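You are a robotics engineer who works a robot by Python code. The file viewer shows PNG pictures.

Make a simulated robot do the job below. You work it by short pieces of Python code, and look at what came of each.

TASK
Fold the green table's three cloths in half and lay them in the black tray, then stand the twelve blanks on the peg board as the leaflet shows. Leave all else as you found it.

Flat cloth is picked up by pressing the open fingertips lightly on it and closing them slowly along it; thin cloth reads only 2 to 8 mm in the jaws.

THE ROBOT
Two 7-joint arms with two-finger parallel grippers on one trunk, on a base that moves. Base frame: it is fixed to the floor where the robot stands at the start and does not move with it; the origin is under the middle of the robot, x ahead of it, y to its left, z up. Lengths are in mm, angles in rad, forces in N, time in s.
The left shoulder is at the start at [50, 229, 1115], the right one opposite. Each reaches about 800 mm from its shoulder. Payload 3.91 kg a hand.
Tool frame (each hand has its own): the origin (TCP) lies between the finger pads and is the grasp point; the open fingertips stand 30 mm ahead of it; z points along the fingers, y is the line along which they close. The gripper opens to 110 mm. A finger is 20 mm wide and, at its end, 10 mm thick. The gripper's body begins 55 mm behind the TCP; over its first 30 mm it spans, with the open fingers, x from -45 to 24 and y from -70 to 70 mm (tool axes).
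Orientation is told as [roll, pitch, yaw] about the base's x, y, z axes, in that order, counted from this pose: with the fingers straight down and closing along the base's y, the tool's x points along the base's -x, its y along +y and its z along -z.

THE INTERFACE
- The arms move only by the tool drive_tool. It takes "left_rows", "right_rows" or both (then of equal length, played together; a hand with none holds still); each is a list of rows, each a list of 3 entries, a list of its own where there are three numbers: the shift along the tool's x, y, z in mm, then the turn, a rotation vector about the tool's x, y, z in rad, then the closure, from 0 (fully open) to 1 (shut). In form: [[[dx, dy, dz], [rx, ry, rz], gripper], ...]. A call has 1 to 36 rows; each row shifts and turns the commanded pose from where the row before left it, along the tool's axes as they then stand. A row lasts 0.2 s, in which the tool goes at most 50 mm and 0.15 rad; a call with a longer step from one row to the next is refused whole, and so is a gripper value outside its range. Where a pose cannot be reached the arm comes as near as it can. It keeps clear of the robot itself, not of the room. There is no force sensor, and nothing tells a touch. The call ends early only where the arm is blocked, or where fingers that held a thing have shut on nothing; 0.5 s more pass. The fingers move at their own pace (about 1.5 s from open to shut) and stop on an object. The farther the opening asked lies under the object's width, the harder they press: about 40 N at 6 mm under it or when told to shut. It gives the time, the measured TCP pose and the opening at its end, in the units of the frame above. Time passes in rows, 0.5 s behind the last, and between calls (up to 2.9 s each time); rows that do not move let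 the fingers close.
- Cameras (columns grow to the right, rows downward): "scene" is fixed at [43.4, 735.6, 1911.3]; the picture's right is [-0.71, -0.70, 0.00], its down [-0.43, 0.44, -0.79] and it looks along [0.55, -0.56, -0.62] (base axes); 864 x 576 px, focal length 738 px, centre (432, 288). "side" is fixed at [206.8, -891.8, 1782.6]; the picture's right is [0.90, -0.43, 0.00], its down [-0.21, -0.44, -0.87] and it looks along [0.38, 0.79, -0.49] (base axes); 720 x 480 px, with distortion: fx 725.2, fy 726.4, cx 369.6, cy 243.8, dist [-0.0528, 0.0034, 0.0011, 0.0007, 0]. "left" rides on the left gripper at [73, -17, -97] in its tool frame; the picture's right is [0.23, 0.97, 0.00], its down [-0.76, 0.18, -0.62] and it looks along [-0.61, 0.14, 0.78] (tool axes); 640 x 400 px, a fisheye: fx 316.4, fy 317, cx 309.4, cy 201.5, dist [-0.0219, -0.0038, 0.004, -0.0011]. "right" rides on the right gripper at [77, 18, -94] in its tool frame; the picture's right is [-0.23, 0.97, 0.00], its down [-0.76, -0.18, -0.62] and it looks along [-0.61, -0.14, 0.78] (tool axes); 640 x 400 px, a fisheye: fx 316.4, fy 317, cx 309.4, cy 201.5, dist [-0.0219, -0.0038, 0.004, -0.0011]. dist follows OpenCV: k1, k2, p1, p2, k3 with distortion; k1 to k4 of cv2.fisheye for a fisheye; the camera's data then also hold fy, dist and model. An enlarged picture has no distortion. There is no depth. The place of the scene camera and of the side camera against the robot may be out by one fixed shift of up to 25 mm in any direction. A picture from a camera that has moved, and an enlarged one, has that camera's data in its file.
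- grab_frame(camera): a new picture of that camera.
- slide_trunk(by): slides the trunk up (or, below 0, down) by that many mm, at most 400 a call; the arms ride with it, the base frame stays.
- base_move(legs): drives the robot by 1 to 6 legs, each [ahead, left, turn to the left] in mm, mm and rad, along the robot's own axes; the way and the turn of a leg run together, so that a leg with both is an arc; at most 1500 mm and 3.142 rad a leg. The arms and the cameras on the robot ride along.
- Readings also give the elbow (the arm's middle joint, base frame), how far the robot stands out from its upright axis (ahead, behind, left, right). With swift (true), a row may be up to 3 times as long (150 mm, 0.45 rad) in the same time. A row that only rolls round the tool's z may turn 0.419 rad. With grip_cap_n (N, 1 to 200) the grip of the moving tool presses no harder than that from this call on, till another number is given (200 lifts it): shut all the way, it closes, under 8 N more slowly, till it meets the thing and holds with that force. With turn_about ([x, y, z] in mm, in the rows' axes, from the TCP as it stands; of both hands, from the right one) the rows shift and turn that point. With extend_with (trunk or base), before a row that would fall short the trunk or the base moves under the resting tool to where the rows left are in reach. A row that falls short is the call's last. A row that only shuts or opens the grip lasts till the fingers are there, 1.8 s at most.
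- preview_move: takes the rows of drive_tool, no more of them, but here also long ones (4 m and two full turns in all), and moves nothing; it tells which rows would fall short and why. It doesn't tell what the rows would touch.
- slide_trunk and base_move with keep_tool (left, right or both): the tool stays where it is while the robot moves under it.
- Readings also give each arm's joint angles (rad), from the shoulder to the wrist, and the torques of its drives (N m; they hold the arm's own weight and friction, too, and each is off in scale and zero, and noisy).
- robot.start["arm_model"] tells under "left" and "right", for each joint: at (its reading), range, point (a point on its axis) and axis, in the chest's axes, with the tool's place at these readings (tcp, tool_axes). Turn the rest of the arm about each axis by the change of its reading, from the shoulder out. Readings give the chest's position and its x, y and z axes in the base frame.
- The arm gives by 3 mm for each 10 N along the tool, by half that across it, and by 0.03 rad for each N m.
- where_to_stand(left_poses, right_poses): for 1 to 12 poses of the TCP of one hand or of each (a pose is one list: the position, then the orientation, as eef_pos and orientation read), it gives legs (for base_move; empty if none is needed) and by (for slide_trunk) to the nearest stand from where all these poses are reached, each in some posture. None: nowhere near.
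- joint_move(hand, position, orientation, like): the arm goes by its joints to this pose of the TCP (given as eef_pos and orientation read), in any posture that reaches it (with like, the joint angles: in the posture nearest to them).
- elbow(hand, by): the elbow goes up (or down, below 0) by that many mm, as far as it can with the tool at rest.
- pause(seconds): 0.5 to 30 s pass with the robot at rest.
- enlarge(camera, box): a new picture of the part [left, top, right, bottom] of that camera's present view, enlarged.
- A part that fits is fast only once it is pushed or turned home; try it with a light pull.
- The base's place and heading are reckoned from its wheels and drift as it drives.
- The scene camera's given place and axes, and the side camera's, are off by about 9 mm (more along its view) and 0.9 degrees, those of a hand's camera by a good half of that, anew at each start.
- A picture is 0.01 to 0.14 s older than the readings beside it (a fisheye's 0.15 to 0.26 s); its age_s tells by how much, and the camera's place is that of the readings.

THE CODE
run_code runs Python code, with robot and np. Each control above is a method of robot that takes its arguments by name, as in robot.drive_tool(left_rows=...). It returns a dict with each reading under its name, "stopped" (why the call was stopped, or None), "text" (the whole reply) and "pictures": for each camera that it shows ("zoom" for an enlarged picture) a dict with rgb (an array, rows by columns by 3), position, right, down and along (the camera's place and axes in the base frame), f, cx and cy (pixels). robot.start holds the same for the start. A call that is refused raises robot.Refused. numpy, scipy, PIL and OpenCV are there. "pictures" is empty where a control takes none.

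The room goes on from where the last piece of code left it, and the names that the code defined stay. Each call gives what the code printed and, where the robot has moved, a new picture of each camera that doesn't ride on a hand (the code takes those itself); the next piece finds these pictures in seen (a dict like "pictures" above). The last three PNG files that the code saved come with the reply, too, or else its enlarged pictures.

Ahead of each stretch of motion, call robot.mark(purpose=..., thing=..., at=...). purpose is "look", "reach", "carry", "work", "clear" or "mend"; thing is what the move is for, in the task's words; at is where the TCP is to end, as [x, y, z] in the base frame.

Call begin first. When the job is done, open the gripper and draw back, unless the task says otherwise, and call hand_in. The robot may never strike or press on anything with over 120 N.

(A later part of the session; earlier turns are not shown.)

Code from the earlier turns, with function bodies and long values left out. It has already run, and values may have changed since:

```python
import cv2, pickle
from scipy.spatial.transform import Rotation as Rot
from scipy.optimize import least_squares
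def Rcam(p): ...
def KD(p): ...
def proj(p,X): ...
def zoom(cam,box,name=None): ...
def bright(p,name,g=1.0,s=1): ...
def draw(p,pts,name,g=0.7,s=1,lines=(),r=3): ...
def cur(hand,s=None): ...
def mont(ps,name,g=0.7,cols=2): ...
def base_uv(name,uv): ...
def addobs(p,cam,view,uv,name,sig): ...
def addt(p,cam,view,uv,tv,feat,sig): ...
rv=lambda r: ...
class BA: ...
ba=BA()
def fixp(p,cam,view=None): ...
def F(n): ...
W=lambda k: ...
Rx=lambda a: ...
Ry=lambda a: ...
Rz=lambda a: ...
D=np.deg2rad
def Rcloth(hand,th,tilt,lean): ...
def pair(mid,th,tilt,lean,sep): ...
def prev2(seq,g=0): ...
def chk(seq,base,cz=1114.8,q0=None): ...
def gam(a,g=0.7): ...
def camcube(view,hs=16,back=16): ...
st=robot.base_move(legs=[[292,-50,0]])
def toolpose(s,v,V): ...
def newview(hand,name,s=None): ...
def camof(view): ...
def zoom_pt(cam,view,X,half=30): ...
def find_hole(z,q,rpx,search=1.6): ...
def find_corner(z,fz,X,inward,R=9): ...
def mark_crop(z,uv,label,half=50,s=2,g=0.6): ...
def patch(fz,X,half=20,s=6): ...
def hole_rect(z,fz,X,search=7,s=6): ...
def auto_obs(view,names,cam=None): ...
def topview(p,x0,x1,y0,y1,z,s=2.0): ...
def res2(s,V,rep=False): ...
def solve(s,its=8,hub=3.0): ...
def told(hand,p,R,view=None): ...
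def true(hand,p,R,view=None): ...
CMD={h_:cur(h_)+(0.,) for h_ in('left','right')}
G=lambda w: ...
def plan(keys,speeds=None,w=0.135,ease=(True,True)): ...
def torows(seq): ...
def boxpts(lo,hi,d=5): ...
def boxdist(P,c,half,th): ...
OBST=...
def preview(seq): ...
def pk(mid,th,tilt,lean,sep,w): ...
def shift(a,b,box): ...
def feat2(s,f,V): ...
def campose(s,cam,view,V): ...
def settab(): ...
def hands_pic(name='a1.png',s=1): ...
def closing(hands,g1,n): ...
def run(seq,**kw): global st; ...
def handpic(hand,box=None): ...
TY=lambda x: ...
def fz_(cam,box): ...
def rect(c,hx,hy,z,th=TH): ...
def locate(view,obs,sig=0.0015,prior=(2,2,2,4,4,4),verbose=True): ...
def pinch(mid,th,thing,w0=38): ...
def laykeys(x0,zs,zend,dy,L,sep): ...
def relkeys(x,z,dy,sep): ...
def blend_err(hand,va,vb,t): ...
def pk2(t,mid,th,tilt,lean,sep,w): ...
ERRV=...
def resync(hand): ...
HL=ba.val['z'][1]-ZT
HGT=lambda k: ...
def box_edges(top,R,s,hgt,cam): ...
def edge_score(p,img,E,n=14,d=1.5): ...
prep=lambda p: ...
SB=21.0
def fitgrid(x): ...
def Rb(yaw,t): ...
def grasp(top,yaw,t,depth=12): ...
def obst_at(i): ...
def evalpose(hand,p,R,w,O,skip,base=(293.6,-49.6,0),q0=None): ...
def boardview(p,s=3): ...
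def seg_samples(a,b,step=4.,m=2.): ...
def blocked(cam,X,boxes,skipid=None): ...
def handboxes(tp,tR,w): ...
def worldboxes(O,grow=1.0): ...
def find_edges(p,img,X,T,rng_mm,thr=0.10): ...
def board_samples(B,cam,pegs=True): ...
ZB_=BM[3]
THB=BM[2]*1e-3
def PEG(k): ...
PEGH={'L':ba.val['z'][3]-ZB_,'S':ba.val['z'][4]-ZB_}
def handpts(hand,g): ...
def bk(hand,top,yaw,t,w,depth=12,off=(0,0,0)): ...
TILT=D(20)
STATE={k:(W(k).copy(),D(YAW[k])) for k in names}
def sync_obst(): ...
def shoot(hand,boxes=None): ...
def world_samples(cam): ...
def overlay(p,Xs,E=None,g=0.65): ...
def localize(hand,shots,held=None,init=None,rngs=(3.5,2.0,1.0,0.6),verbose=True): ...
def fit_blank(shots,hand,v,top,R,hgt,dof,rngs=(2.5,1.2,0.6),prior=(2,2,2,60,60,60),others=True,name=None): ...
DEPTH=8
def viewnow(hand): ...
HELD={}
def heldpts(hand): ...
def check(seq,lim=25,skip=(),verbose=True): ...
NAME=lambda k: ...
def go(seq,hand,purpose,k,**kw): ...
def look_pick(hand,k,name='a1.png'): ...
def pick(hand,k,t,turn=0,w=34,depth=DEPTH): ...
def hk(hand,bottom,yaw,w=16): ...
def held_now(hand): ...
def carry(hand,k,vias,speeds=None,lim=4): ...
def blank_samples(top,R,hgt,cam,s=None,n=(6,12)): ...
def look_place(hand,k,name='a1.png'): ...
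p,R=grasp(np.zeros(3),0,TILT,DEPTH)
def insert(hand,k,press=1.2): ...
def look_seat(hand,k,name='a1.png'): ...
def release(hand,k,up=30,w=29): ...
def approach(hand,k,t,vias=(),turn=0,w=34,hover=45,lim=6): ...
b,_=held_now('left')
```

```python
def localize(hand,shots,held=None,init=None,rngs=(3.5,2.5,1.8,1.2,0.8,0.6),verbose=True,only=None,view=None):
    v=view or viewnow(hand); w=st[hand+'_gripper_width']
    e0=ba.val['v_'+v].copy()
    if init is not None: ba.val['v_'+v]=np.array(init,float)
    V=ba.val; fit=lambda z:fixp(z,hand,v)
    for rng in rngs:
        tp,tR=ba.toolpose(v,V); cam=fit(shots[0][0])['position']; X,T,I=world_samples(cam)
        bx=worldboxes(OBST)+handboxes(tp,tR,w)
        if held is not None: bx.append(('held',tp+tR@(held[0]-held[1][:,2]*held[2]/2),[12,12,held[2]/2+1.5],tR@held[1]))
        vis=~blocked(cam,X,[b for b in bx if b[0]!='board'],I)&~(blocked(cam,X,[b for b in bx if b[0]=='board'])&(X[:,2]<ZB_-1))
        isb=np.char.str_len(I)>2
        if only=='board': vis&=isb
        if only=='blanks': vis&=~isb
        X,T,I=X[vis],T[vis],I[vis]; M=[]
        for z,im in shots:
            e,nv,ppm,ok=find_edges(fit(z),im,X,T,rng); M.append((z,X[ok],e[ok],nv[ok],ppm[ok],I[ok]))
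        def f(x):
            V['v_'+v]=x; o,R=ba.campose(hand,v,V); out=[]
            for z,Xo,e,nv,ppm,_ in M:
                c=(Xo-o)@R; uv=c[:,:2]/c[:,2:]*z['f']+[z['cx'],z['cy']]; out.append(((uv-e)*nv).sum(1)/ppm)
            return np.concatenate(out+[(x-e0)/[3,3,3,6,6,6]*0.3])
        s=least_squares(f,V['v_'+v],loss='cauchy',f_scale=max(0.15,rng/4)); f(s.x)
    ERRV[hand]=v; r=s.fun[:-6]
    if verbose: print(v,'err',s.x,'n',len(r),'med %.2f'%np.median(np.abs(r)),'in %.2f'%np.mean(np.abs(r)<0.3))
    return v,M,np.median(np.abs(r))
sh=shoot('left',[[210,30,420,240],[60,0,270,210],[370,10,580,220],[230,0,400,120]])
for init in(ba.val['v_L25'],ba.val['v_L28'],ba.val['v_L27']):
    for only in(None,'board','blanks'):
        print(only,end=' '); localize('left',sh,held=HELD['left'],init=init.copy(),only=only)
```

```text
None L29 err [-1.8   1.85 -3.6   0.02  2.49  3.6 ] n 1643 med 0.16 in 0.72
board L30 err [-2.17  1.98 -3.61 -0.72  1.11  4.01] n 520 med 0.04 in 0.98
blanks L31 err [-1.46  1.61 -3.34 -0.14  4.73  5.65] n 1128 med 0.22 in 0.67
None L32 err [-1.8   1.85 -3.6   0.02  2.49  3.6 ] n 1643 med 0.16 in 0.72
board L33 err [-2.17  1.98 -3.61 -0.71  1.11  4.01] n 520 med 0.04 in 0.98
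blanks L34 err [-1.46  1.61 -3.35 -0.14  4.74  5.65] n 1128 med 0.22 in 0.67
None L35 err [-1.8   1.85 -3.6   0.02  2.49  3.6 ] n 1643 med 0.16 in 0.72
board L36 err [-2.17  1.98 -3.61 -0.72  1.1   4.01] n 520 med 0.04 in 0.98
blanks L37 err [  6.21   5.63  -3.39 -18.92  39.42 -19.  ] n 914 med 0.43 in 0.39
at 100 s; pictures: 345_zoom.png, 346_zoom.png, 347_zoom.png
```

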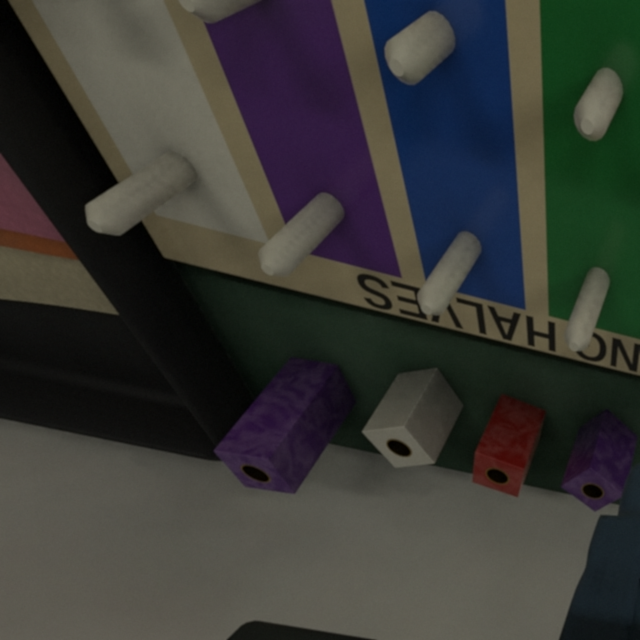

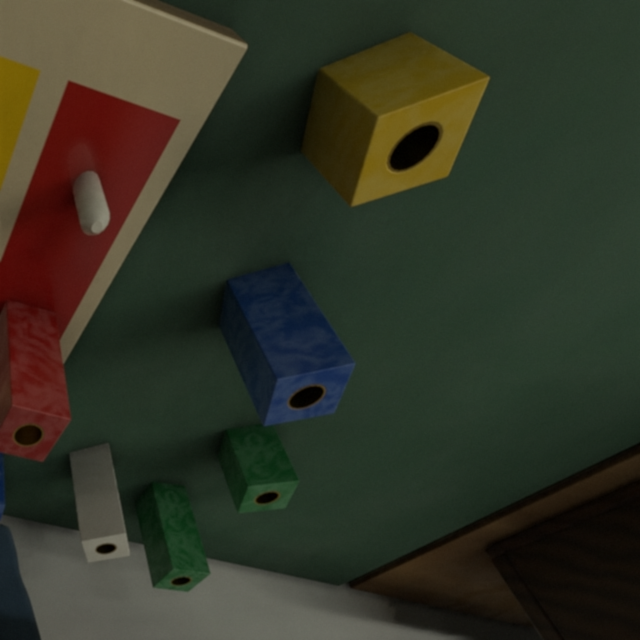

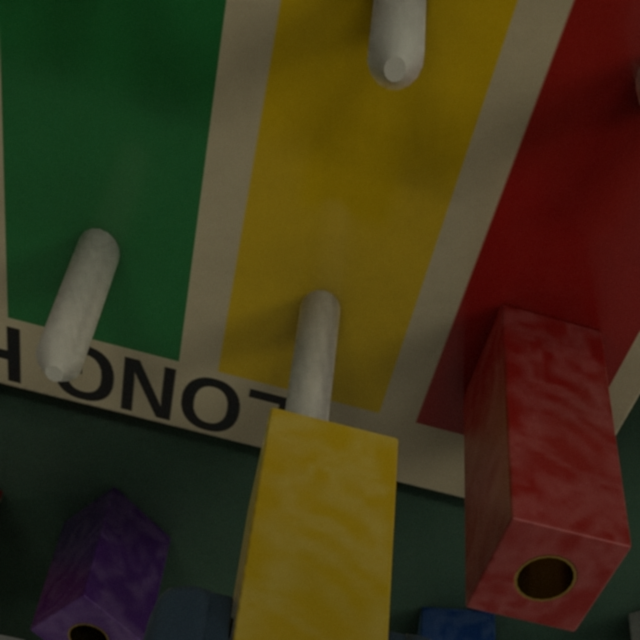

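```python
_loc=localize
def localize2(hand,shots,held=None,board=False):
    v,M,med=_loc(hand,shots,held=held,rngs=(4,3.5,3,2.5,2,1.6,1.2,0.9,0.7,0.6),verbose=not board)
    if board:
        v,M,med=_loc(hand,shots,held=held,rngs=(0.9,0.6,0.5),only='board',view=v)
    return v,M,med
def look_place(hand,k,name='a1.png'):
    sh=shoot(hand,[[210,30,420,240],[60,0,270,210],[370,10,580,220],[230,0,400,120]]); v,M,med=localize2(hand,sh,held=HELD[hand],board=True)
    tp,tR=ba.toolpose(v,ba.val); top,Rh,hg,_=HELD[hand]; t2,R2=tp+tR@top,tR@Rh; x=0
    for pr_ in((1.5,.5,1.5,3,10,1),(.5,.5,.5,3,10,1)):
        t2,R2,dx,q,Xb=fit_blank(sh[:1],hand,v,t2,R2,hg,[1,1,1,1,1,1],prior=pr_,others=False,rngs=(2.0,1.5,1.0,0.5) if pr_[0]>1 else(0.6,0.5)); x=x+dx
    HELD[hand]=(tR.T@(t2-tp),tR.T@R2,hg,k); bot=t2-R2[:,2]*hg
    print('held change',x,q,'bottom-peg',bot-PEG(k)-[0,0,PEGH[k[1]]],'lean',R2[:2,2]*1e3)
    mont([overlay(fixp(z,hand,v),[(Xo,(0,255,255)),(Xb,(255,255,0))]) for z,Xo,*_ in M[:1]]+[overlay(fixp(z,hand,v),[(Xo,(0,255,255))]) for z,Xo,*_ in M[3:4]],name,cols=2)
    if med>0.12 or q[1]>0.15 or np.abs(x[:3]).max()>3: print('unsure'); raise SystemExit
def look_pick(hand,k,name='a1.png'):
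    sh=shoot(hand); v,M,med=localize2(hand,sh)
    top,R,x,q,Xb=fit_blank(sh,hand,v,STATE[k][0],Rz(STATE[k][1]),HGT(k),[1,1,0,0,0,1],name=k); print(k,'moved by',x,q)
    mont([overlay(fixp(z,hand,v),[(Xo,(0,255,255)),(Xb,(255,255,0))]).resize((480,480)) for z,Xo,*_ in M],name,cols=3)
    if med>0.22 or np.abs(x[:2]).max()>1.5 or abs(x[5])>80: print('unsure'); raise SystemExit
    STATE[k]=(top,STATE[k][1]+x[5]*1e-3); sync_obst()
def look_seat(hand,k,name='a1.png'):
    sh=shoot(hand,[[210,30,420,240],[60,0,270,210],[370,10,580,220]]); keep=ERRV[hand]; v,M,med=localize2(hand,sh,held=HELD[hand],board=True)
    tp,tR=ba.toolpose(v,ba.val); top,Rh,hg,_=HELD[hand]
    t2,R2,x,q,Xb=fit_blank(sh[:1],hand,v,tp+tR@top,tR@Rh,hg,[1,1,1,1,1,1],prior=(.7,.5,1.5,3,15,1),others=False,rngs=(2.0,1.0,0.5))
    bot=t2-R2[:,2]*hg; print('slip',x,q,'bottom-seat',bot-PEG(k),'lean',R2[:2,2]*1e3)
    overlay(fixp(sh[0][0],hand,v),[(M[0][1],(0,255,255)),(Xb,(255,255,0))]).save(name); ERRV[hand]=keep
    d=bot-PEG(k)
    if med>0.2 or abs(d[2])>1.0 or np.abs(d[:2]).max()>1.6 or q[1]>0.2: print('seat unsure'); raise SystemExit
ERRV['left']='L33'
look_place('left','yL','a1.png')
insert('left','yL'); look_seat('left','yL','a2.png')
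```

```text
L38 err [-2.16  1.98 -3.61 -0.7   1.17  3.99] n 520 med 0.04 in 0.98
held change [ 0.45  0.12 -0.4   0.2   3.84 -0.27] (73, 0.06) bottom-peg [-2.32  3.28 11.14] lean [14.05 -0.45]
left at [858.1  41.9 917.1] lag [-0.18  0.9   0.76] [4. 6. 5.] w 20.6 tq [13.93, -0.99, 4.35, -1.92, -0.4, -0.73, 0.05]
t 101.9 chest [293.4, -49.5, 1113.2]
lag change [-0.32  0.69  0.98]
L39 err [-0.06  1.73 -1.62 -0.65  5.17  1.07] n 385 med 0.04 in 0.96
slip [ 0.16 -0.02 -0.18 -0.26  3.55 -0.08] (73, 0.04) bottom-seat [ 1.8  -0.3   0.58] lean [7.55 0.21]
seat unsure
Traceback (most recent call last):
  File "code63", line 33, in <module>
    insert('left','yL'); look_seat('left','yL','a2.png')
                         ~~~~~~~~~^^^^^^^^^^^^^^^^^^^^^^
  File "code63", line 30, in look_seat
    if med>0.2 or abs(d[2])>1.0 or np.abs(d[:2]).max()>1.6 or q[1]>0.2: print('seat unsure'); raise SystemExit
                                                                                              ^^^^^^^^^^^^^^^^
SystemExit
at 102 s; pictures: scene, side, a1.png, a2.png
```

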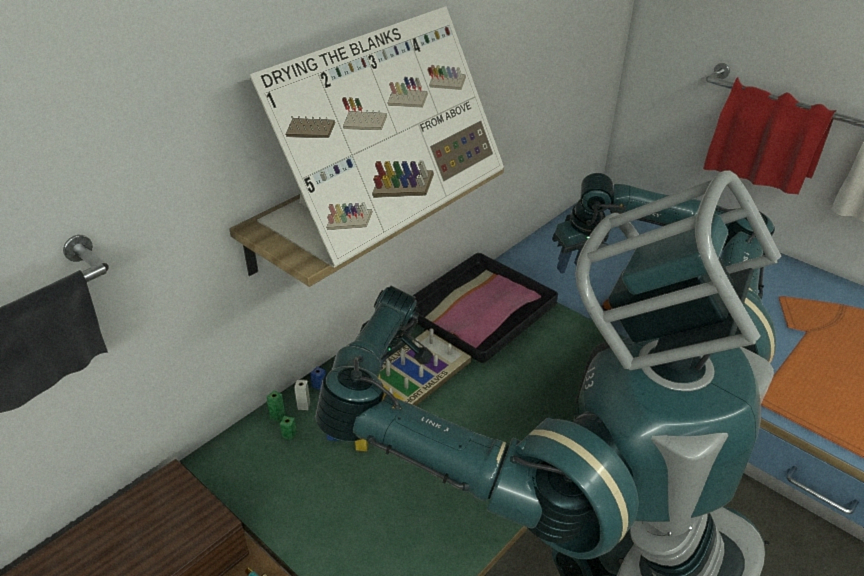

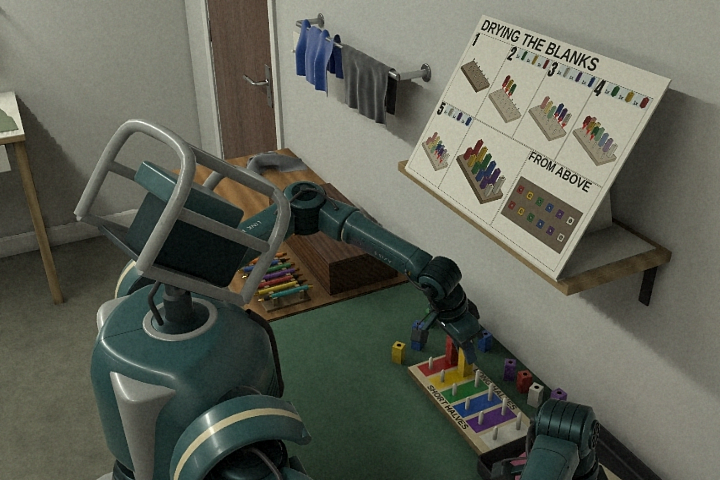

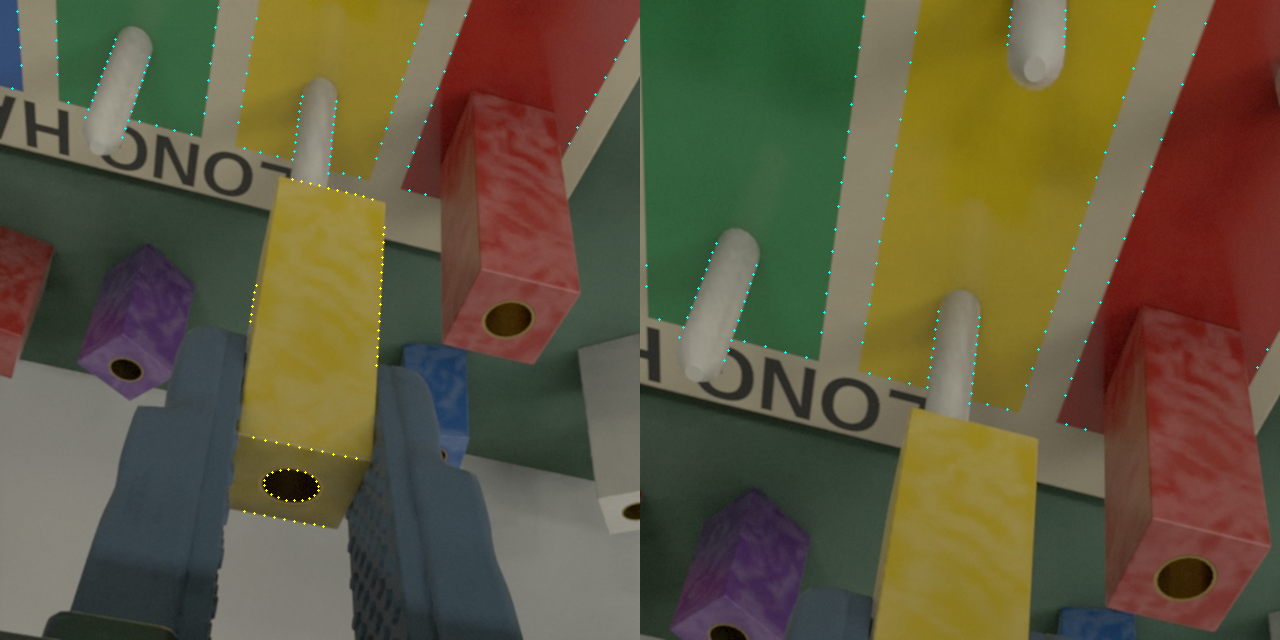

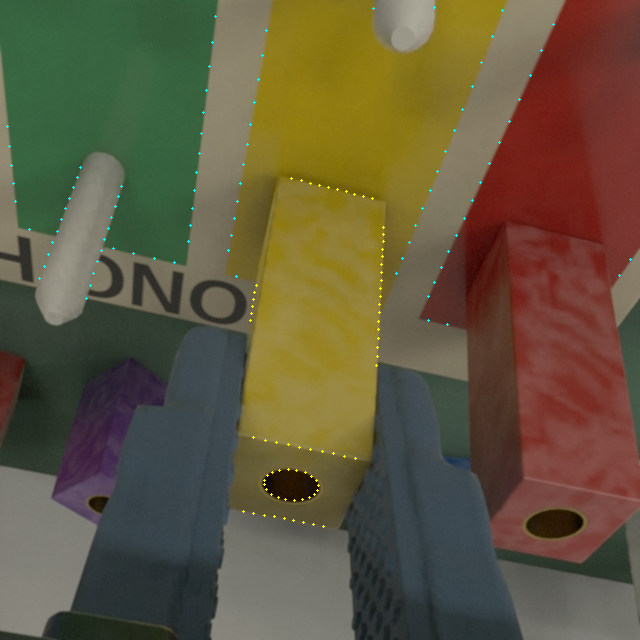

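```python
b=fz_('side',[420,320,520,395])
def seat_lines(k,cam): return [list(e) for e in box_edges(PEG(k)+[0,0,HGT(k)],Rz(THB),SB,HGT(k),cam)]
draw(b,[],'a1.png',lines=seat_lines('yL',b['position'])+seat_lines('rL',b['position']),s=1.5)
```

```text
at 102 s; pictures: a1.png
```

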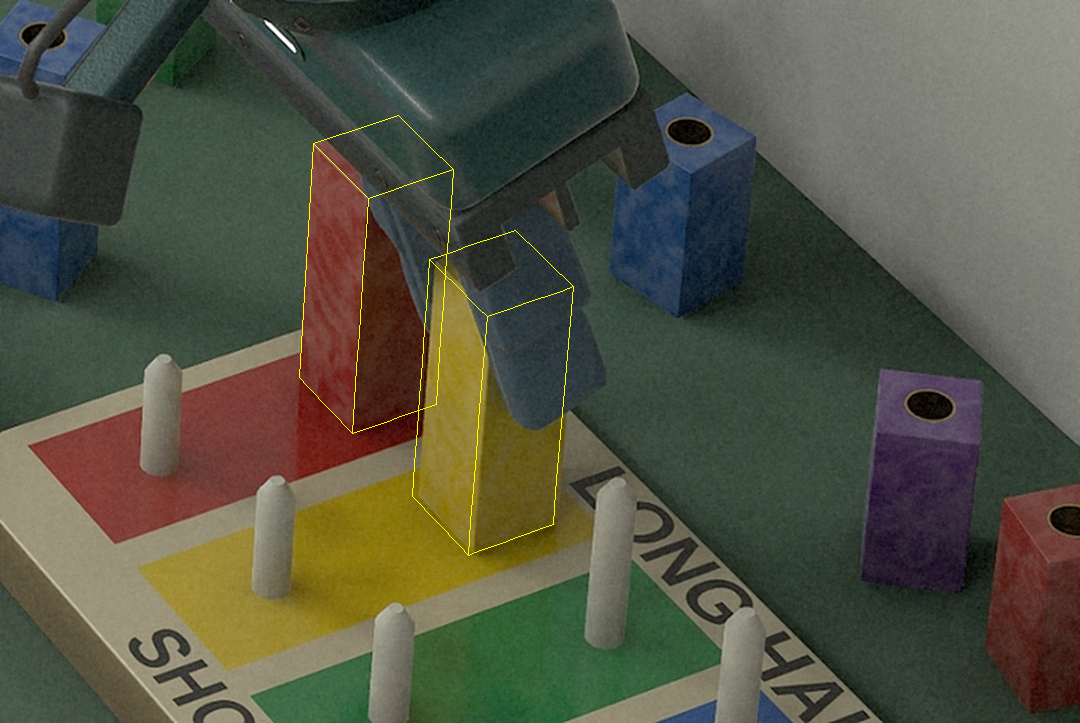

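```python
T25=D(25)
release('left','yL')
approach('left','gL',T25,[[880,110,952]],w=32)
look_pick('left','gL')
pick('left','gL',T25,w=32)
b,_=held_now('left')
carry('left','gL',[b+[0,0,45],[941,195,899],[912,55,905],[872,6,906]],speeds=[24,30,38,32,14])
look_place('left','gL','a2.png')
```

```text
left at [858.2  41.4 946.6] lag [-0.08  0.4   0.26] [-2.  1.  4.] w 29.5 tq [14.08, -0.29, 4.45, -2.54, -0.13, -0.23, -0.05]
t 103.4 chest [293.7, -49.5, 1113.6]
6 rows; near: {'left rL': (7.5, -0.5), 'left yL': (7.6, -0.5)}
left at [943.2 217.9 946. ] lag [0.75 0.94 0.55] [-3.  1. -3.] w 32.5 tq [15.23, -0.09, 3.89, -1.85, -0.19, -0.38, 0.02]
t 105.1 chest [293.7, -49.6, 1113.6]
L40 err [-1.59 -0.48 -4.09 -1.55  3.81 -5.29] n 330 med 0.13 in 0.85
gL moved by [ 0.03  0.03  0.    0.    0.   -8.52] (118, 0.11)
5 rows; near: {'left gL': (5.5, 4), 'left wL': (6.4, 4)}
left at [942.2 220.3 900.8] lag [ 0.3   0.8  -0.13] [ 1. -2.  1.] w 20.6 tq [14.98, -0.24, 4.08, -1.54, -0.15, -0.38, 0.01]
t 107.3 chest [293.7, -49.5, 1113.6]
11 rows; near: {'left wL': (12.7, -0.5), 'held wL': (7.1, 2.5), 'left arm shelf': (14.5, 6.5), 'left shelf': (17.6, 8), 'held yL': (6.3, 8), 'held peg_gL': (13.0, 10)}
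left at [860.8  -0.2 970.7] lag [ 0.41  0.06 -0.37] [ 3.  0. -1.] w 20.6 tq [13.82, 0.62, 4.38, -2.69, -0.17, -0.28, -0.05]
t 110.1 chest [293.7, -49.4, 1113.7]
L41 err [ 0.86  0.05 -4.34 -1.12 -0.06 -1.7 ] n 435 med 0.04 in 0.95
held change [-2.14 -0.09  0.27  0.74 21.8  -0.49] (82, 0.04) bottom-peg [-0.39  0.59 12.88] lean [18.09 -2.06]
at 110 s; pictures: scene, side, a1.png, a2.png
```

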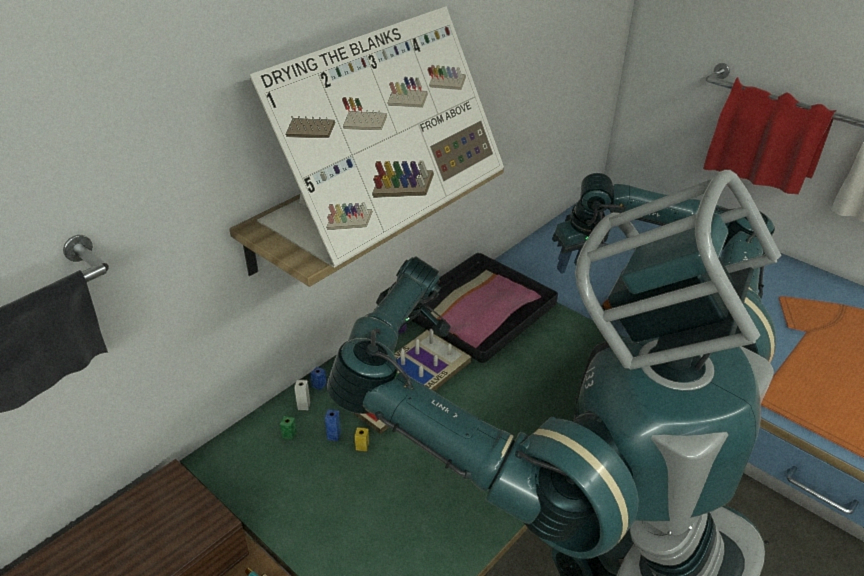

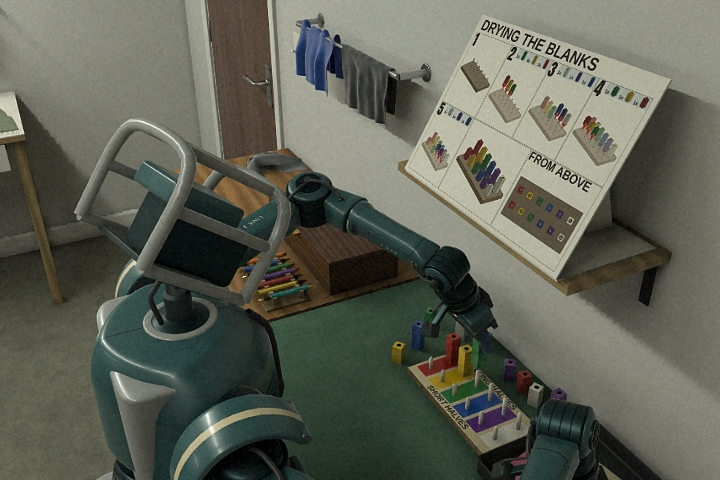

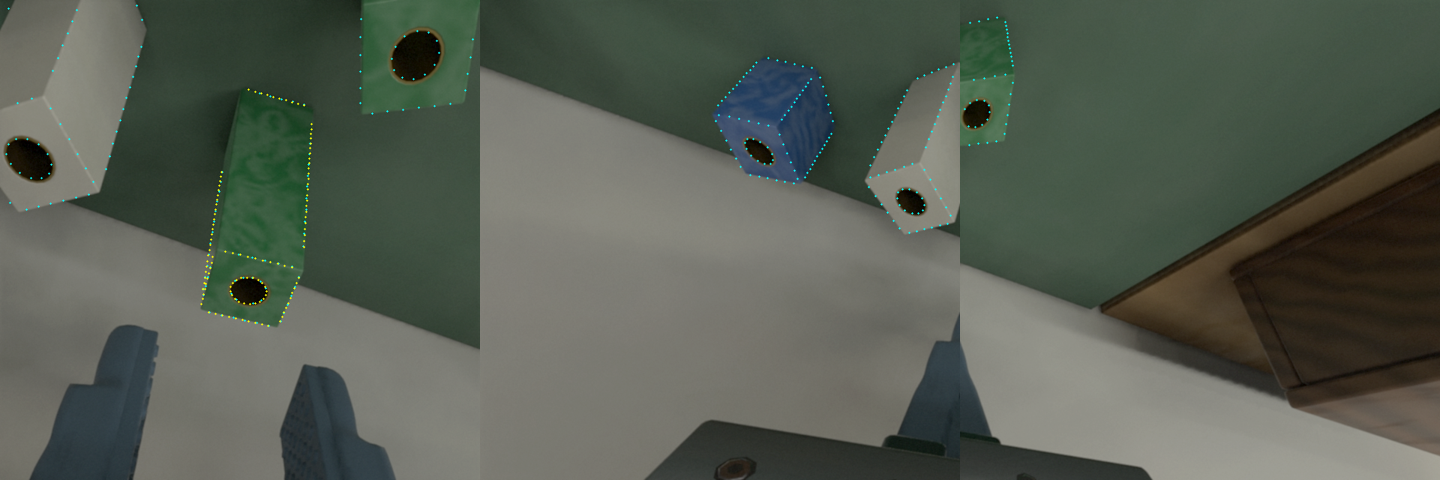

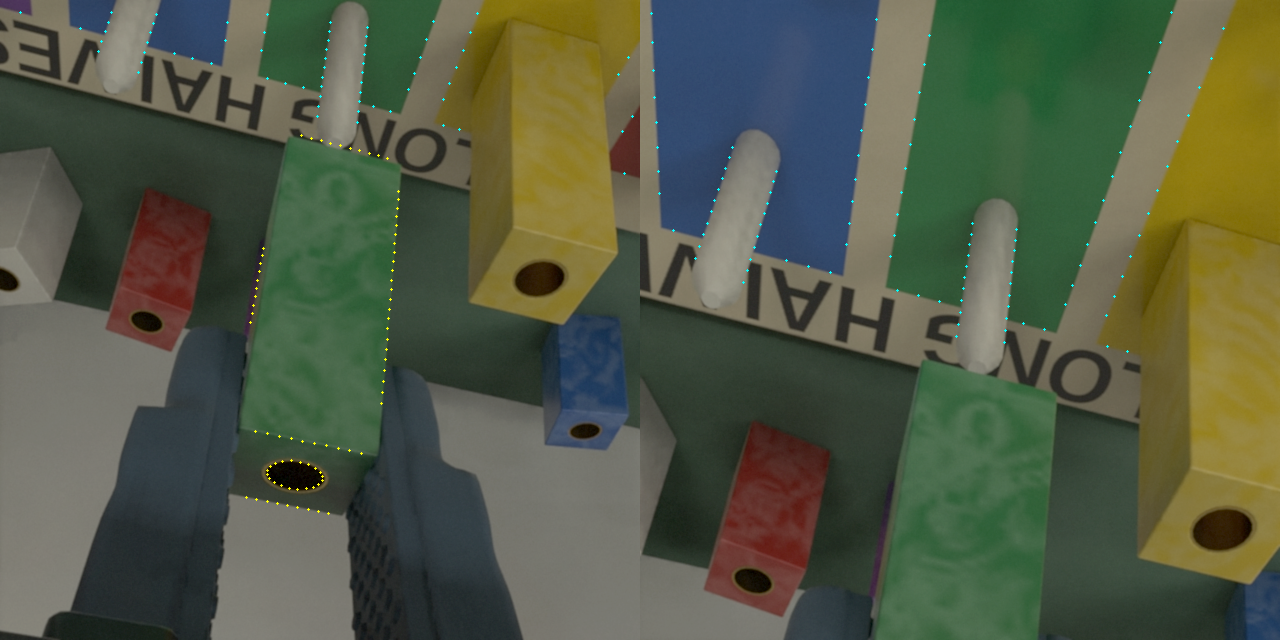

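```python
def held_search(z,im,hand,v,top,R,hg):
    p=fixp(z,hand,v); cam=p['position']; tp,tR=ba.toolpose(v,ba.val); ax=R[:,1]; c0=top-R[:,2]*12
    X,T=blank_samples(top,R,hg,cam,n=(10,24)); vis=~blocked(cam,X,handboxes(tp,tR,st[hand+'_gripper_width'])); X,T=X[vis],T[vis]
    uv=proj(p,X); tv=proj(p,X+T*.5)-uv; tv/=np.linalg.norm(tv,axis=1)[:,None]; nv=np.c_[-tv[:,1],tv[:,0]]
    grp=np.r_[0,np.cumsum((np.linalg.norm(np.diff(T,axis=0),axis=1)>0.6)|(np.linalg.norm(np.diff(X,axis=0),axis=1)>5))]
    gx=cv2.Sobel(im,cv2.CV_32F,1,0,ksize=3); gy=cv2.Sobel(im,cv2.CV_32F,0,1,ksize=3); Rc=Rcam(p); best=[]
    Gm=np.eye(grp.max()+1)[grp].T; cnt=Gm.sum(1)
    for pit in np.arange(-25,26,2.5):
        Y=(X-c0)@rv(ax*pit*1e-3).T+c0
        for dx in np.arange(-3.5,3.6,0.2):
            for dz in np.arange(-1.6,1.7,0.2):
                c=(Y+R[:,0]*dx+R[:,2]*dz-cam)@Rc.T; u=(c[:,:2]/c[:,2:]*p['f']+[p['cx'],p['cy']]).astype(np.float32)[None]
                g=cv2.remap(gx,u,None,cv2.INTER_LINEAR)[0]*nv[:,:1]+cv2.remap(gy,u,None,cv2.INTER_LINEAR)[0]*nv[:,1:]
                sc=(np.sqrt(np.linalg.norm(Gm@g,axis=1)/cnt)*np.sqrt(cnt)).sum()
                best.append((sc*(1-0.03*(pit/15)**2-0.01*dz**2),pit,dx,dz))
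    sc,pit,dx,dz=max(best); Q=rv(ax*pit*1e-3)
    return Q@(top-c0)+c0+R[:,0]*dx+R[:,2]*dz,Q@R,(round(pit,1),round(dx,1),round(dz,1))
def look_place(hand,k,name='a1.png',t=None):
    sh=shoot(hand,[[210,30,420,240],[60,0,270,210],[370,10,580,220],[230,0,400,120]]); v,M,med=localize2(hand,sh,held=HELD[hand],board=True)
    tp,tR=ba.toolpose(v,ba.val); top,Rh,hg,_=HELD0[hand]
    t2,R2,info=held_search(*sh[0],hand,v,tp+tR@top,tR@Rh,hg)
    t2,R2,x,q,Xb=fit_blank(sh[:1],hand,v,t2,R2,hg,[1,1,1,1,1,1],prior=(.3,.4,.3,3,4,1),others=False,rngs=(0.5,0.4))
    HELD[hand]=(tR.T@(t2-tp),tR.T@R2,hg,k); bot=t2-R2[:,2]*hg
    print('held pitch,dx,dz',info,x,q,'bottom-peg',bot-PEG(k)-[0,0,PEGH[k[1]]],'lean',R2[:2,2]*1e3)
    mont([overlay(fixp(z,hand,v),[(Xo,(0,255,255)),(Xb,(255,0,255))]) for z,Xo,*_ in M[:1]]+[overlay(fixp(z,hand,v),[(Xo,(0,255,255)),(Xb,(255,0,255))]) for z,Xo,*_ in M[3:4]],name,cols=2)
    if med>0.12 or q[1]>0.15 or abs(info[0])>20: print('unsure'); raise SystemExit
_pick=pick
HELD0={}
def pick(hand,k,t,**kw):
    _pick(hand,k,t,**kw); HELD0[hand]=HELD[hand]
p,R=grasp(np.zeros(3),0,T25,DEPTH); HELD0['left']=HELD['left']=(R.T@(-p),R.T,HL,'gL')
look_place('left','gL')
```

```text
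L42 err [ 0.86  0.05 -4.34 -1.13 -0.05 -1.76] n 437 med 0.03 in 0.95
held pitch,dx,dz (np.float64(15.0), np.float64(-1.9), np.float64(0.2)) [-0.05  0.03  0.03  0.97  1.17 -0.41] (82, 0.05) bottom-peg [ 0.08  0.65 12.83] lean [12.46 -1.82]
at 110 s; pictures: a1.png
```

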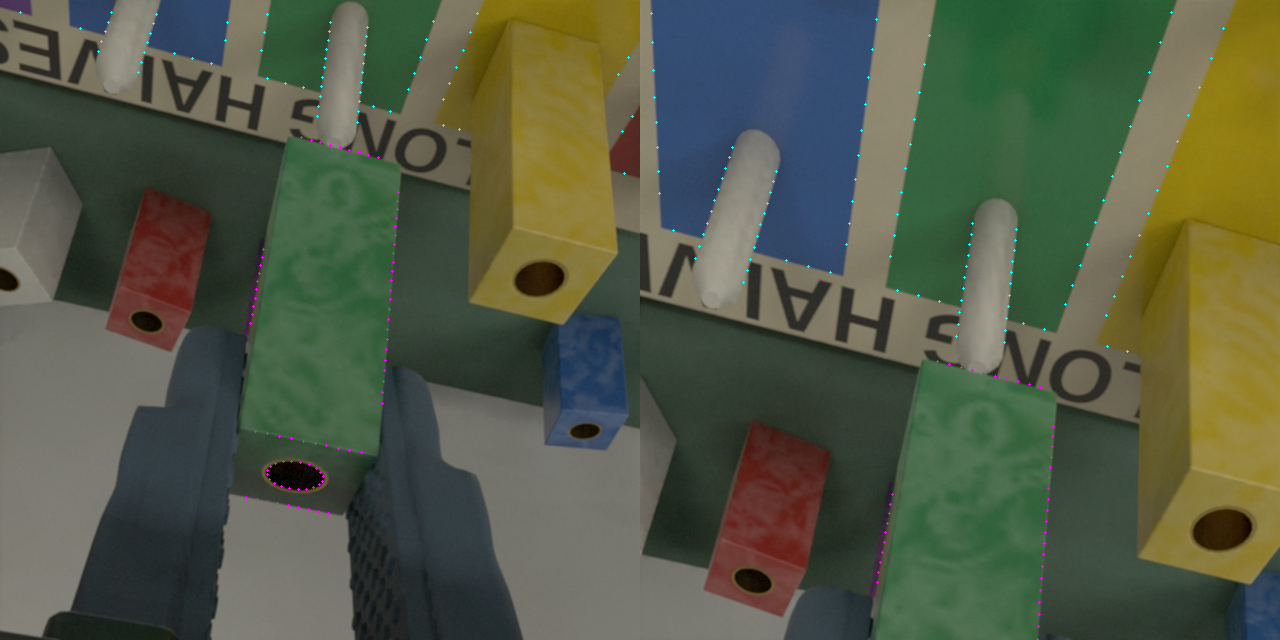

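```python
def held_search(z,im,hand,v,top,R,hg):
    p=fixp(z,hand,v); cam=p['position']; tp,tR=ba.toolpose(v,ba.val); ax=R[:,1]; c0=top-R[:,2]*12
    X,T=blank_samples(top,R,hg,cam,n=(10,24)); vis=~blocked(cam,X,handboxes(tp,tR,st[hand+'_gripper_width'])); X,T=X[vis],T[vis]
    uv=proj(p,X); tv=proj(p,X+T*.5)-uv; tv/=np.linalg.norm(tv,axis=1)[:,None]; nv=np.c_[-tv[:,1],tv[:,0]]
    grp=np.r_[0,np.cumsum((np.linalg.norm(np.diff(T,axis=0),axis=1)>0.6)|(np.linalg.norm(np.diff(X,axis=0),axis=1)>5))]
    gx=cv2.Sobel(im,cv2.CV_32F,1,0,ksize=3); gy=cv2.Sobel(im,cv2.CV_32F,0,1,ksize=3); Rc=Rcam(p); best=[]
    Gm=np.eye(grp.max()+1)[grp].T; cnt=Gm.sum(1)
    for pit in np.arange(-6,6.1,2):
        Y=(X-c0)@rv(ax*pit*1e-3).T+c0
        for dx in np.arange(-3.6,3.7,0.15):
            for dz in np.arange(-1.8,1.9,0.15):
                c=(Y+R[:,0]*dx+R[:,2]*dz-cam)@Rc.T; u=(c[:,:2]/c[:,2:]*p['f']+[p['cx'],p['cy']]).astype(np.float32)[None]
                g=cv2.remap(gx,u,None,cv2.INTER_LINEAR)[0]*nv[:,:1]+cv2.remap(gy,u,None,cv2.INTER_LINEAR)[0]*nv[:,1:]
                sc=(np.sqrt(np.linalg.norm(Gm@g,axis=1)/cnt)*np.sqrt(cnt)).sum()
                best.append((sc*(1-0.02*(pit/6)**2-0.01*dz**2),pit,dx,dz))
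    sc,pit,dx,dz=max(best); Q=rv(ax*pit*1e-3)
    return Q@(top-c0)+c0+R[:,0]*dx+R[:,2]*dz,Q@R,np.array([pit,dx,dz])
def look_place(hand,k,name='a1.png',t=None):
    sh=shoot(hand,[[210,30,420,240],[60,0,270,210],[370,10,580,220],[230,0,400,120]]); v,M,med=localize2(hand,sh,held=HELD[hand],board=True)
    tp,tR=ba.toolpose(v,ba.val); top,Rh,hg,_=HELD0[hand]
    t2,R2,info=held_search(*sh[0],hand,v,tp+tR@top,tR@Rh,hg)
    t2,R2,x,q,Xb=fit_blank(sh[:1],hand,v,t2,R2,hg,[1,1,1,1,1,1],prior=(.2,.4,.2,3,1,1),others=False,rngs=(0.5,0.4))
    HELD[hand]=(tR.T@(t2-tp),tR.T@R2,hg,k); bot=t2-R2[:,2]*hg
    print('held pitch,dx,dz',info,x,q,'bottom-peg',bot-PEG(k)-[0,0,PEGH[k[1]]],'lean',R2[:2,2]*1e3)
    mont([overlay(fixp(z,hand,v),[(Xo,(0,255,255)),(Xb,(255,0,255))]) for z,Xo,*_ in M[:1]+M[3:4]],name,cols=2)
    if med>0.12 or q[1]>0.15: print('unsure'); raise SystemExit
def look_seat(hand,k,name='a1.png'):
    sh=shoot(hand,[[210,30,420,240],[60,0,270,210],[370,10,580,220]]); keep=ERRV[hand]; v,M,med=localize2(hand,sh,held=HELD[hand],board=True)
    tp,tR=ba.toolpose(v,ba.val); top,Rh,hg,_=HELD[hand]
    t2,R2,x,q,Xb=fit_blank(sh[:1],hand,v,tp+tR@top,tR@Rh,hg,[1,1,1,1,1,1],prior=(.7,.5,1.5,3,6,1),others=False,rngs=(1.0,0.5))
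    bot=t2-R2[:,2]*hg; print('slip',x,q,'bottom-seat',bot-PEG(k),'lean',R2[:2,2]*1e3)
    overlay(fixp(sh[0][0],hand,v),[(M[0][1],(0,255,255)),(Xb,(255,0,255))]).save(name); ERRV[hand]=keep
    d=bot-PEG(k)
    if med>0.2 or abs(d[2])>1.3 or np.abs(d[:2]).max()>2.0 or q[1]>0.2: print('seat unsure'); raise SystemExit
look_place('left','gL')
insert('left','gL'); look_seat('left','gL','a2.png')
```

```text
L43 err [ 0.87  0.05 -4.34 -1.11 -0.02 -1.74] n 437 med 0.04 in 0.95
held pitch,dx,dz [ 6.   -2.25  0.45] [ 0.02 -0.03 -0.01  1.56  7.89 -0.25] (82, 0.04) bottom-peg [-0.09  0.62 13.04] lean [10.21 -2.71]
left at [860.5  -0.6 916.3] lag [0.6  0.07 0.71] [ 1. -6.  4.] w 20.6 tq [12.92, -0.36, 3.81, -2.28, -0.18, -0.28, 0.01]
t 112.2 chest [293.6, -49.5, 1113.7]
lag change [0.32 0.01 0.91]
L44 err [ 0.51  0.73 -0.65 -3.34 -6.49  0.4 ] n 376 med 0.04 in 0.96
slip [ 0.63  0.15 -0.42  1.57  3.24 -0.07] (82, 0.05) bottom-seat [0.56 0.77 2.11] lean [-3.22  0.67]
seat unsure
Traceback (most recent call last):
  File "code67", line 37, in <module>
    insert('left','gL'); look_seat('left','gL','a2.png')
                         ~~~~~~~~~^^^^^^^^^^^^^^^^^^^^^^
  File "code67", line 35, in look_seat
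    if med>0.2 or abs(d[2])>1.3 or np.abs(d[:2]).max()>2.0 or q[1]>0.2: print('seat unsure'); raise SystemExit
                                                                                              ^^^^^^^^^^^^^^^^
SystemExit
at 112 s; pictures: scene, side, a1.png, a2.png
```

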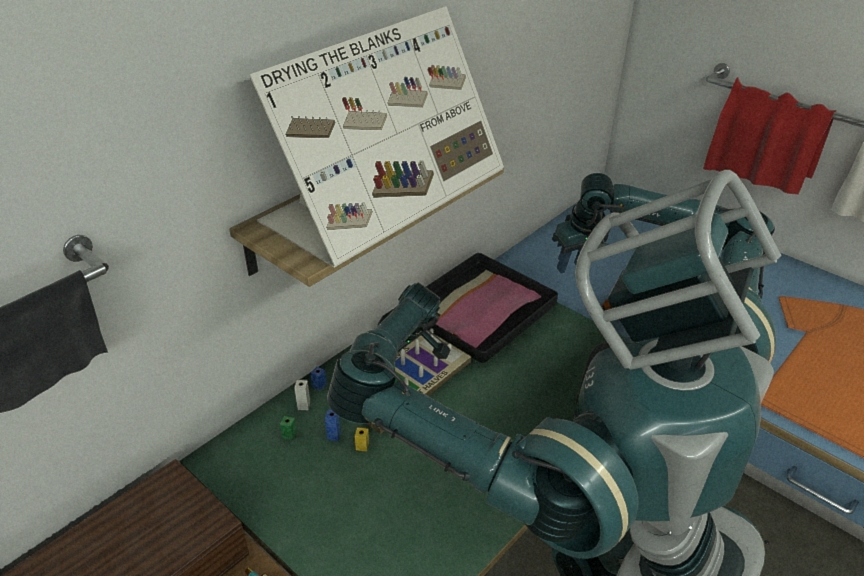

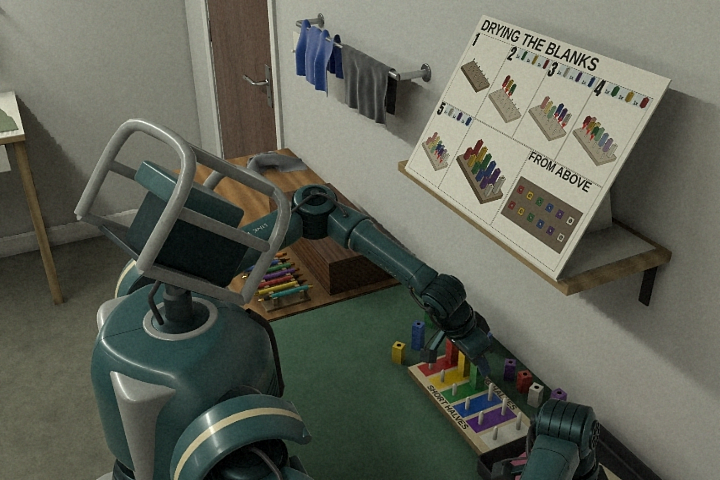

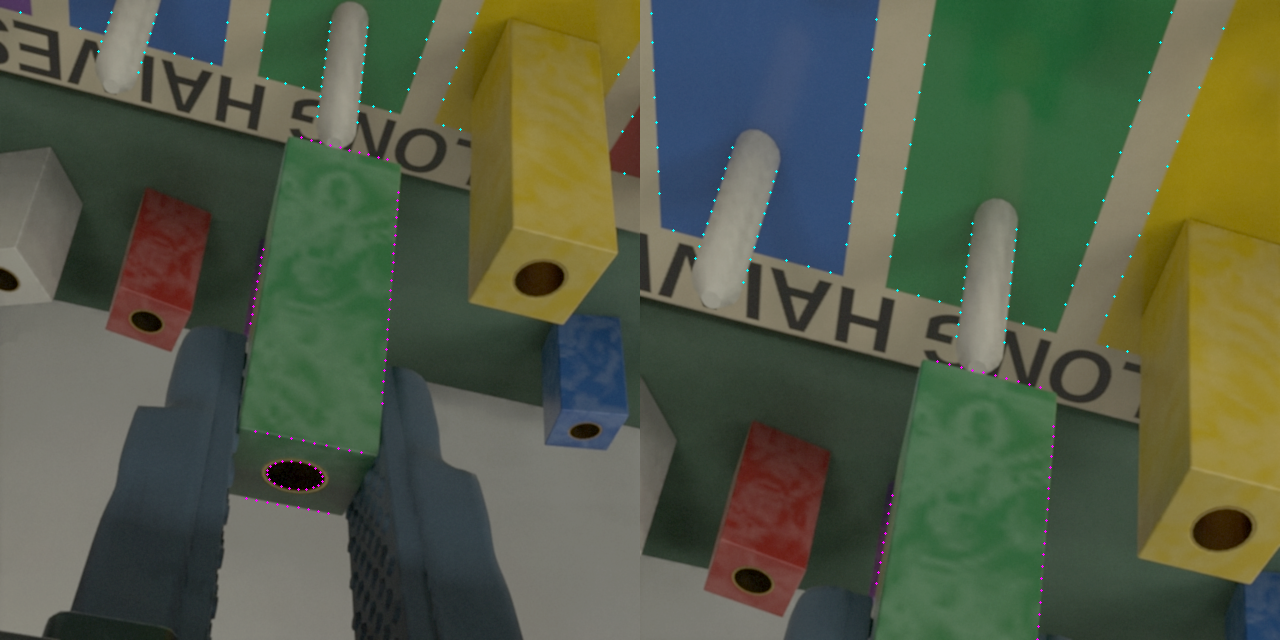

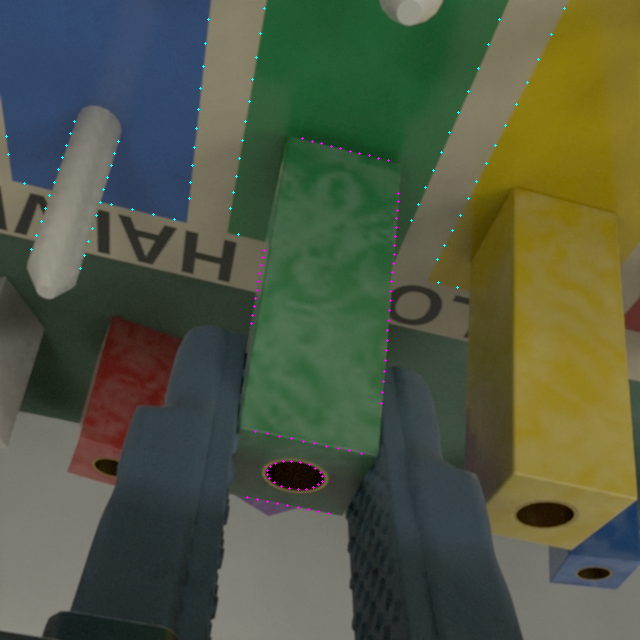

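```python
def release(hand,k,up=30,w=29,down=0):
    p,R,g=CMD[hand]; HELD.pop(hand); STATE[k]=(PEG(k)+[0,0,HGT(k)],THB); sync_obst()
    seq=[]
    if down: p=p-[0,0,down]; seq=[{hand:(p,R,g)},{hand:(p,R,g)}]
    seq+=[{hand:(p,R,G(w))}]+[{hand:(p+[0,0,dz],R,G(w))} for dz in((up+down)*.2,(up+down)*.55,up+down)]
    go(seq,hand,'clear',k); resync(hand)
def insert(hand,k,press=3.0):
    P=PEG(k); hp=PEGH[k[1]]
    seq=plan([hk(hand,P+[0,0,hp+5],THB),hk(hand,P+[0,0,hp-10],THB),hk(hand,P+[0,0,5],THB),hk(hand,P-[0,0,press],THB)],[6,5,10,5])
    z0=cur(hand)[0]-CMD[hand][0]
    go(seq,hand,'carry',k); lag=cur(hand)[0]-CMD[hand][0]-z0; print('lag change',lag); return lag
release('left','gL',down=2.5,up=32)
approach('left','bL',TILT,[[850,60,956],[830,150,956]])
look_pick('left','bL')
pick('left','bL',TILT)
b,_=held_now('left')
carry('left','bL',[b+[0,0,40],[822,140,892],[818,40,899],[850,-36,906]],speeds=[24,30,38,32,14])
look_place('left','bL','a2.png')
```

```text
left at [859.8  -0.4 947.8] lag [-0.1   0.27  0.21] [-0. -3.  4.] w 29.5 tq [14.67, 0.14, 4.5, -2.82, -0.15, -0.17, -0.05]
t 114.0 chest [293.6, -49.5, 1113.7]
6 rows; near: {'left yL': (8.9, -0.5), 'left gL': (9.0, -0.5), 'left rL': (18.6, 1)}
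left at [826.2 172.2 946.7] lag [-0.21  0.81 -0.1 ] [ 0.  3. -1.] w 33.4 tq [12.61, -1.29, 4.27, -1.94, -0.2, -0.17, -0.03]
t 115.6 chest [293.7, -49.8, 1113.1]
L45 err [ 4.11 -7.12  0.02 38.12 17.33 16.72] n 355 med 0.46 in 0.37
bL moved by [ 0.14  0.48  0.    0.    0.   51.49] (103, 0.23)
unsure
Traceback (most recent call last):
  File "code68", line 15, in <module>
    look_pick('left','bL')
    ~~~~~~~~~^^^^^^^^^^^^^
  File "code63", line 21, in look_pick
    if med>0.22 or np.abs(x[:2]).max()>1.5 or abs(x[5])>80: print('unsure'); raise SystemExit
                                                                             ^^^^^^^^^^^^^^^^
SystemExit
at 116 s; pictures: scene, side, a1.png
```

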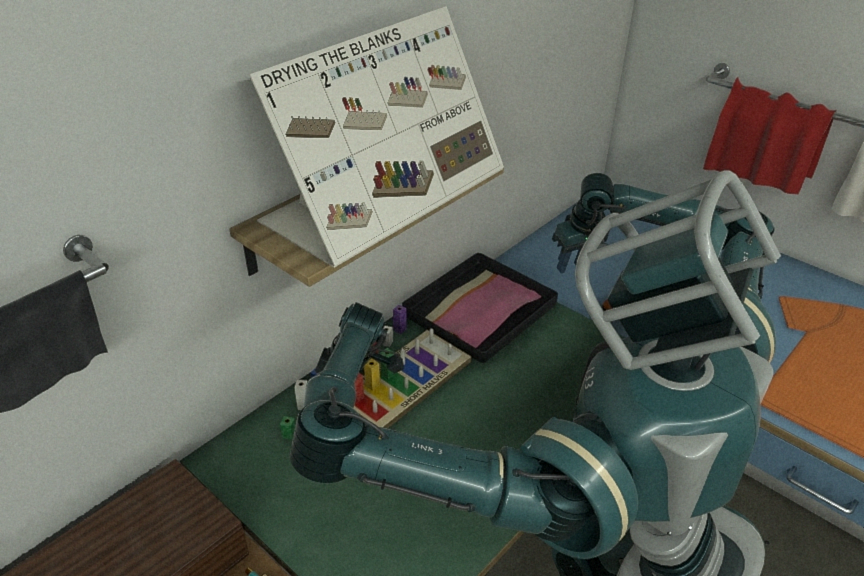

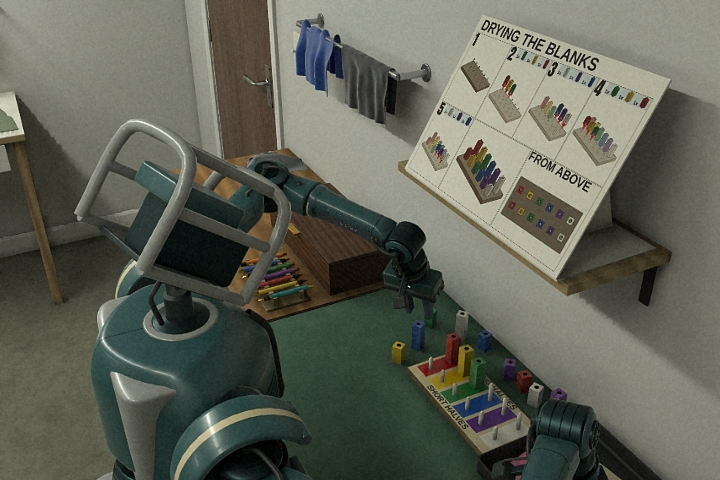

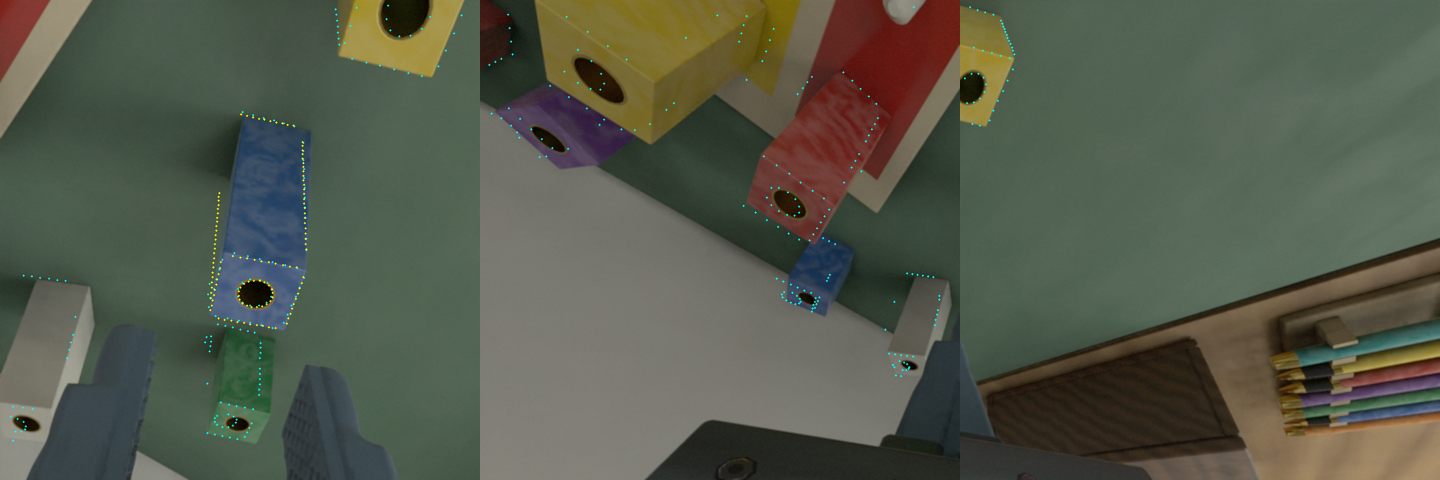

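```python
EMEAN={'left':np.array([-0.3,0.5,-3.3,-1.5,0,1.]),'right':np.array([0.5,0,1.8,-0.5,-2,1.])}
def seed_holes(hand,shots,v,held=None):
    tp,tR=ba.toolpose(v,ba.val); obs=[]
    bx=worldboxes(OBST,2)+handboxes(tp,tR,st[hand+'_gripper_width'])
    if held is not None: bx.append(('held',tp+tR@(held[0]-held[1][:,2]*held[2]/2),[13,13,held[2]/2+2],tR@held[1]))
    for k,(top,yaw) in STATE.items():
        ring=top+np.array([[0,0,0],[7,0,0],[-7,0,0],[0,7,0],[0,-7,0]])
        for z,_ in shots:
            fz=fixp(z,hand,v); uv=proj(fz,ring); d=top-fz['position']
            if (d@Rcam(fz)[2])<20 or uv.min()<8 or uv.max()>632 or -d[2]/np.linalg.norm(d)<0.25: continue
            if blocked(fz['position'],ring,[b for b in bx if b[0]!=k]).any(): break
            try: u,R,Xw,e=hole_rect(z,fz,top,search=6)
            except Exception: break
            if 3.9<R<5.0 and e<0.2: obs.append((z,u,top))
            break
    if obs: locate(v,obs,sig=0.003,prior=(2,2,2,5,5,5),verbose=False)
    return len(obs)
def localize2(hand,shots,held=None,board=False):
    last=ba.val['v_'+ERRV[hand]].copy(); res=[]
    if np.abs(last-EMEAN[hand])[:3].max()>6: last=EMEAN[hand].copy()
    for j,init in enumerate((last,EMEAN[hand],(last+EMEAN[hand])/2)):
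        v=viewnow(hand); ba.val['v_'+v]=init.copy(); n=0
        if j<2: n=seed_holes(hand,shots,v,held)
        v,M,med=_loc(hand,shots,held=held,rngs=(1.8,1.4,1.0,0.8,0.6) if n>=3 else(3,2.5,2,1.6,1.2,0.9,0.7,0.6),verbose=False,view=v)
        res.append((med,v,M,n))
        if med<0.17: break
    med,v,M,n=min(res,key=lambda r:r[0]); ERRV[hand]=v
    if board: v,M,med=_loc(hand,shots,held=held,rngs=(1.2,0.9,0.6,0.5),only='board',view=v)
    else: print(v,'err',ba.val['v_'+v],'holes',n,'med %.2f'%med,'tries',len(res))
    return v,M,med
ERRV['left']='L43'
look_pick('left','bL')
```

```text
L46 err [  1.77  -5.06   0.56  -3.09 -12.66 -24.52] holes 3 med 0.17 tries 3
bL moved by [ 0.04 -0.    0.    0.    0.   11.3 ] (118, 0.08)
at 116 s; pictures: a1.png
```

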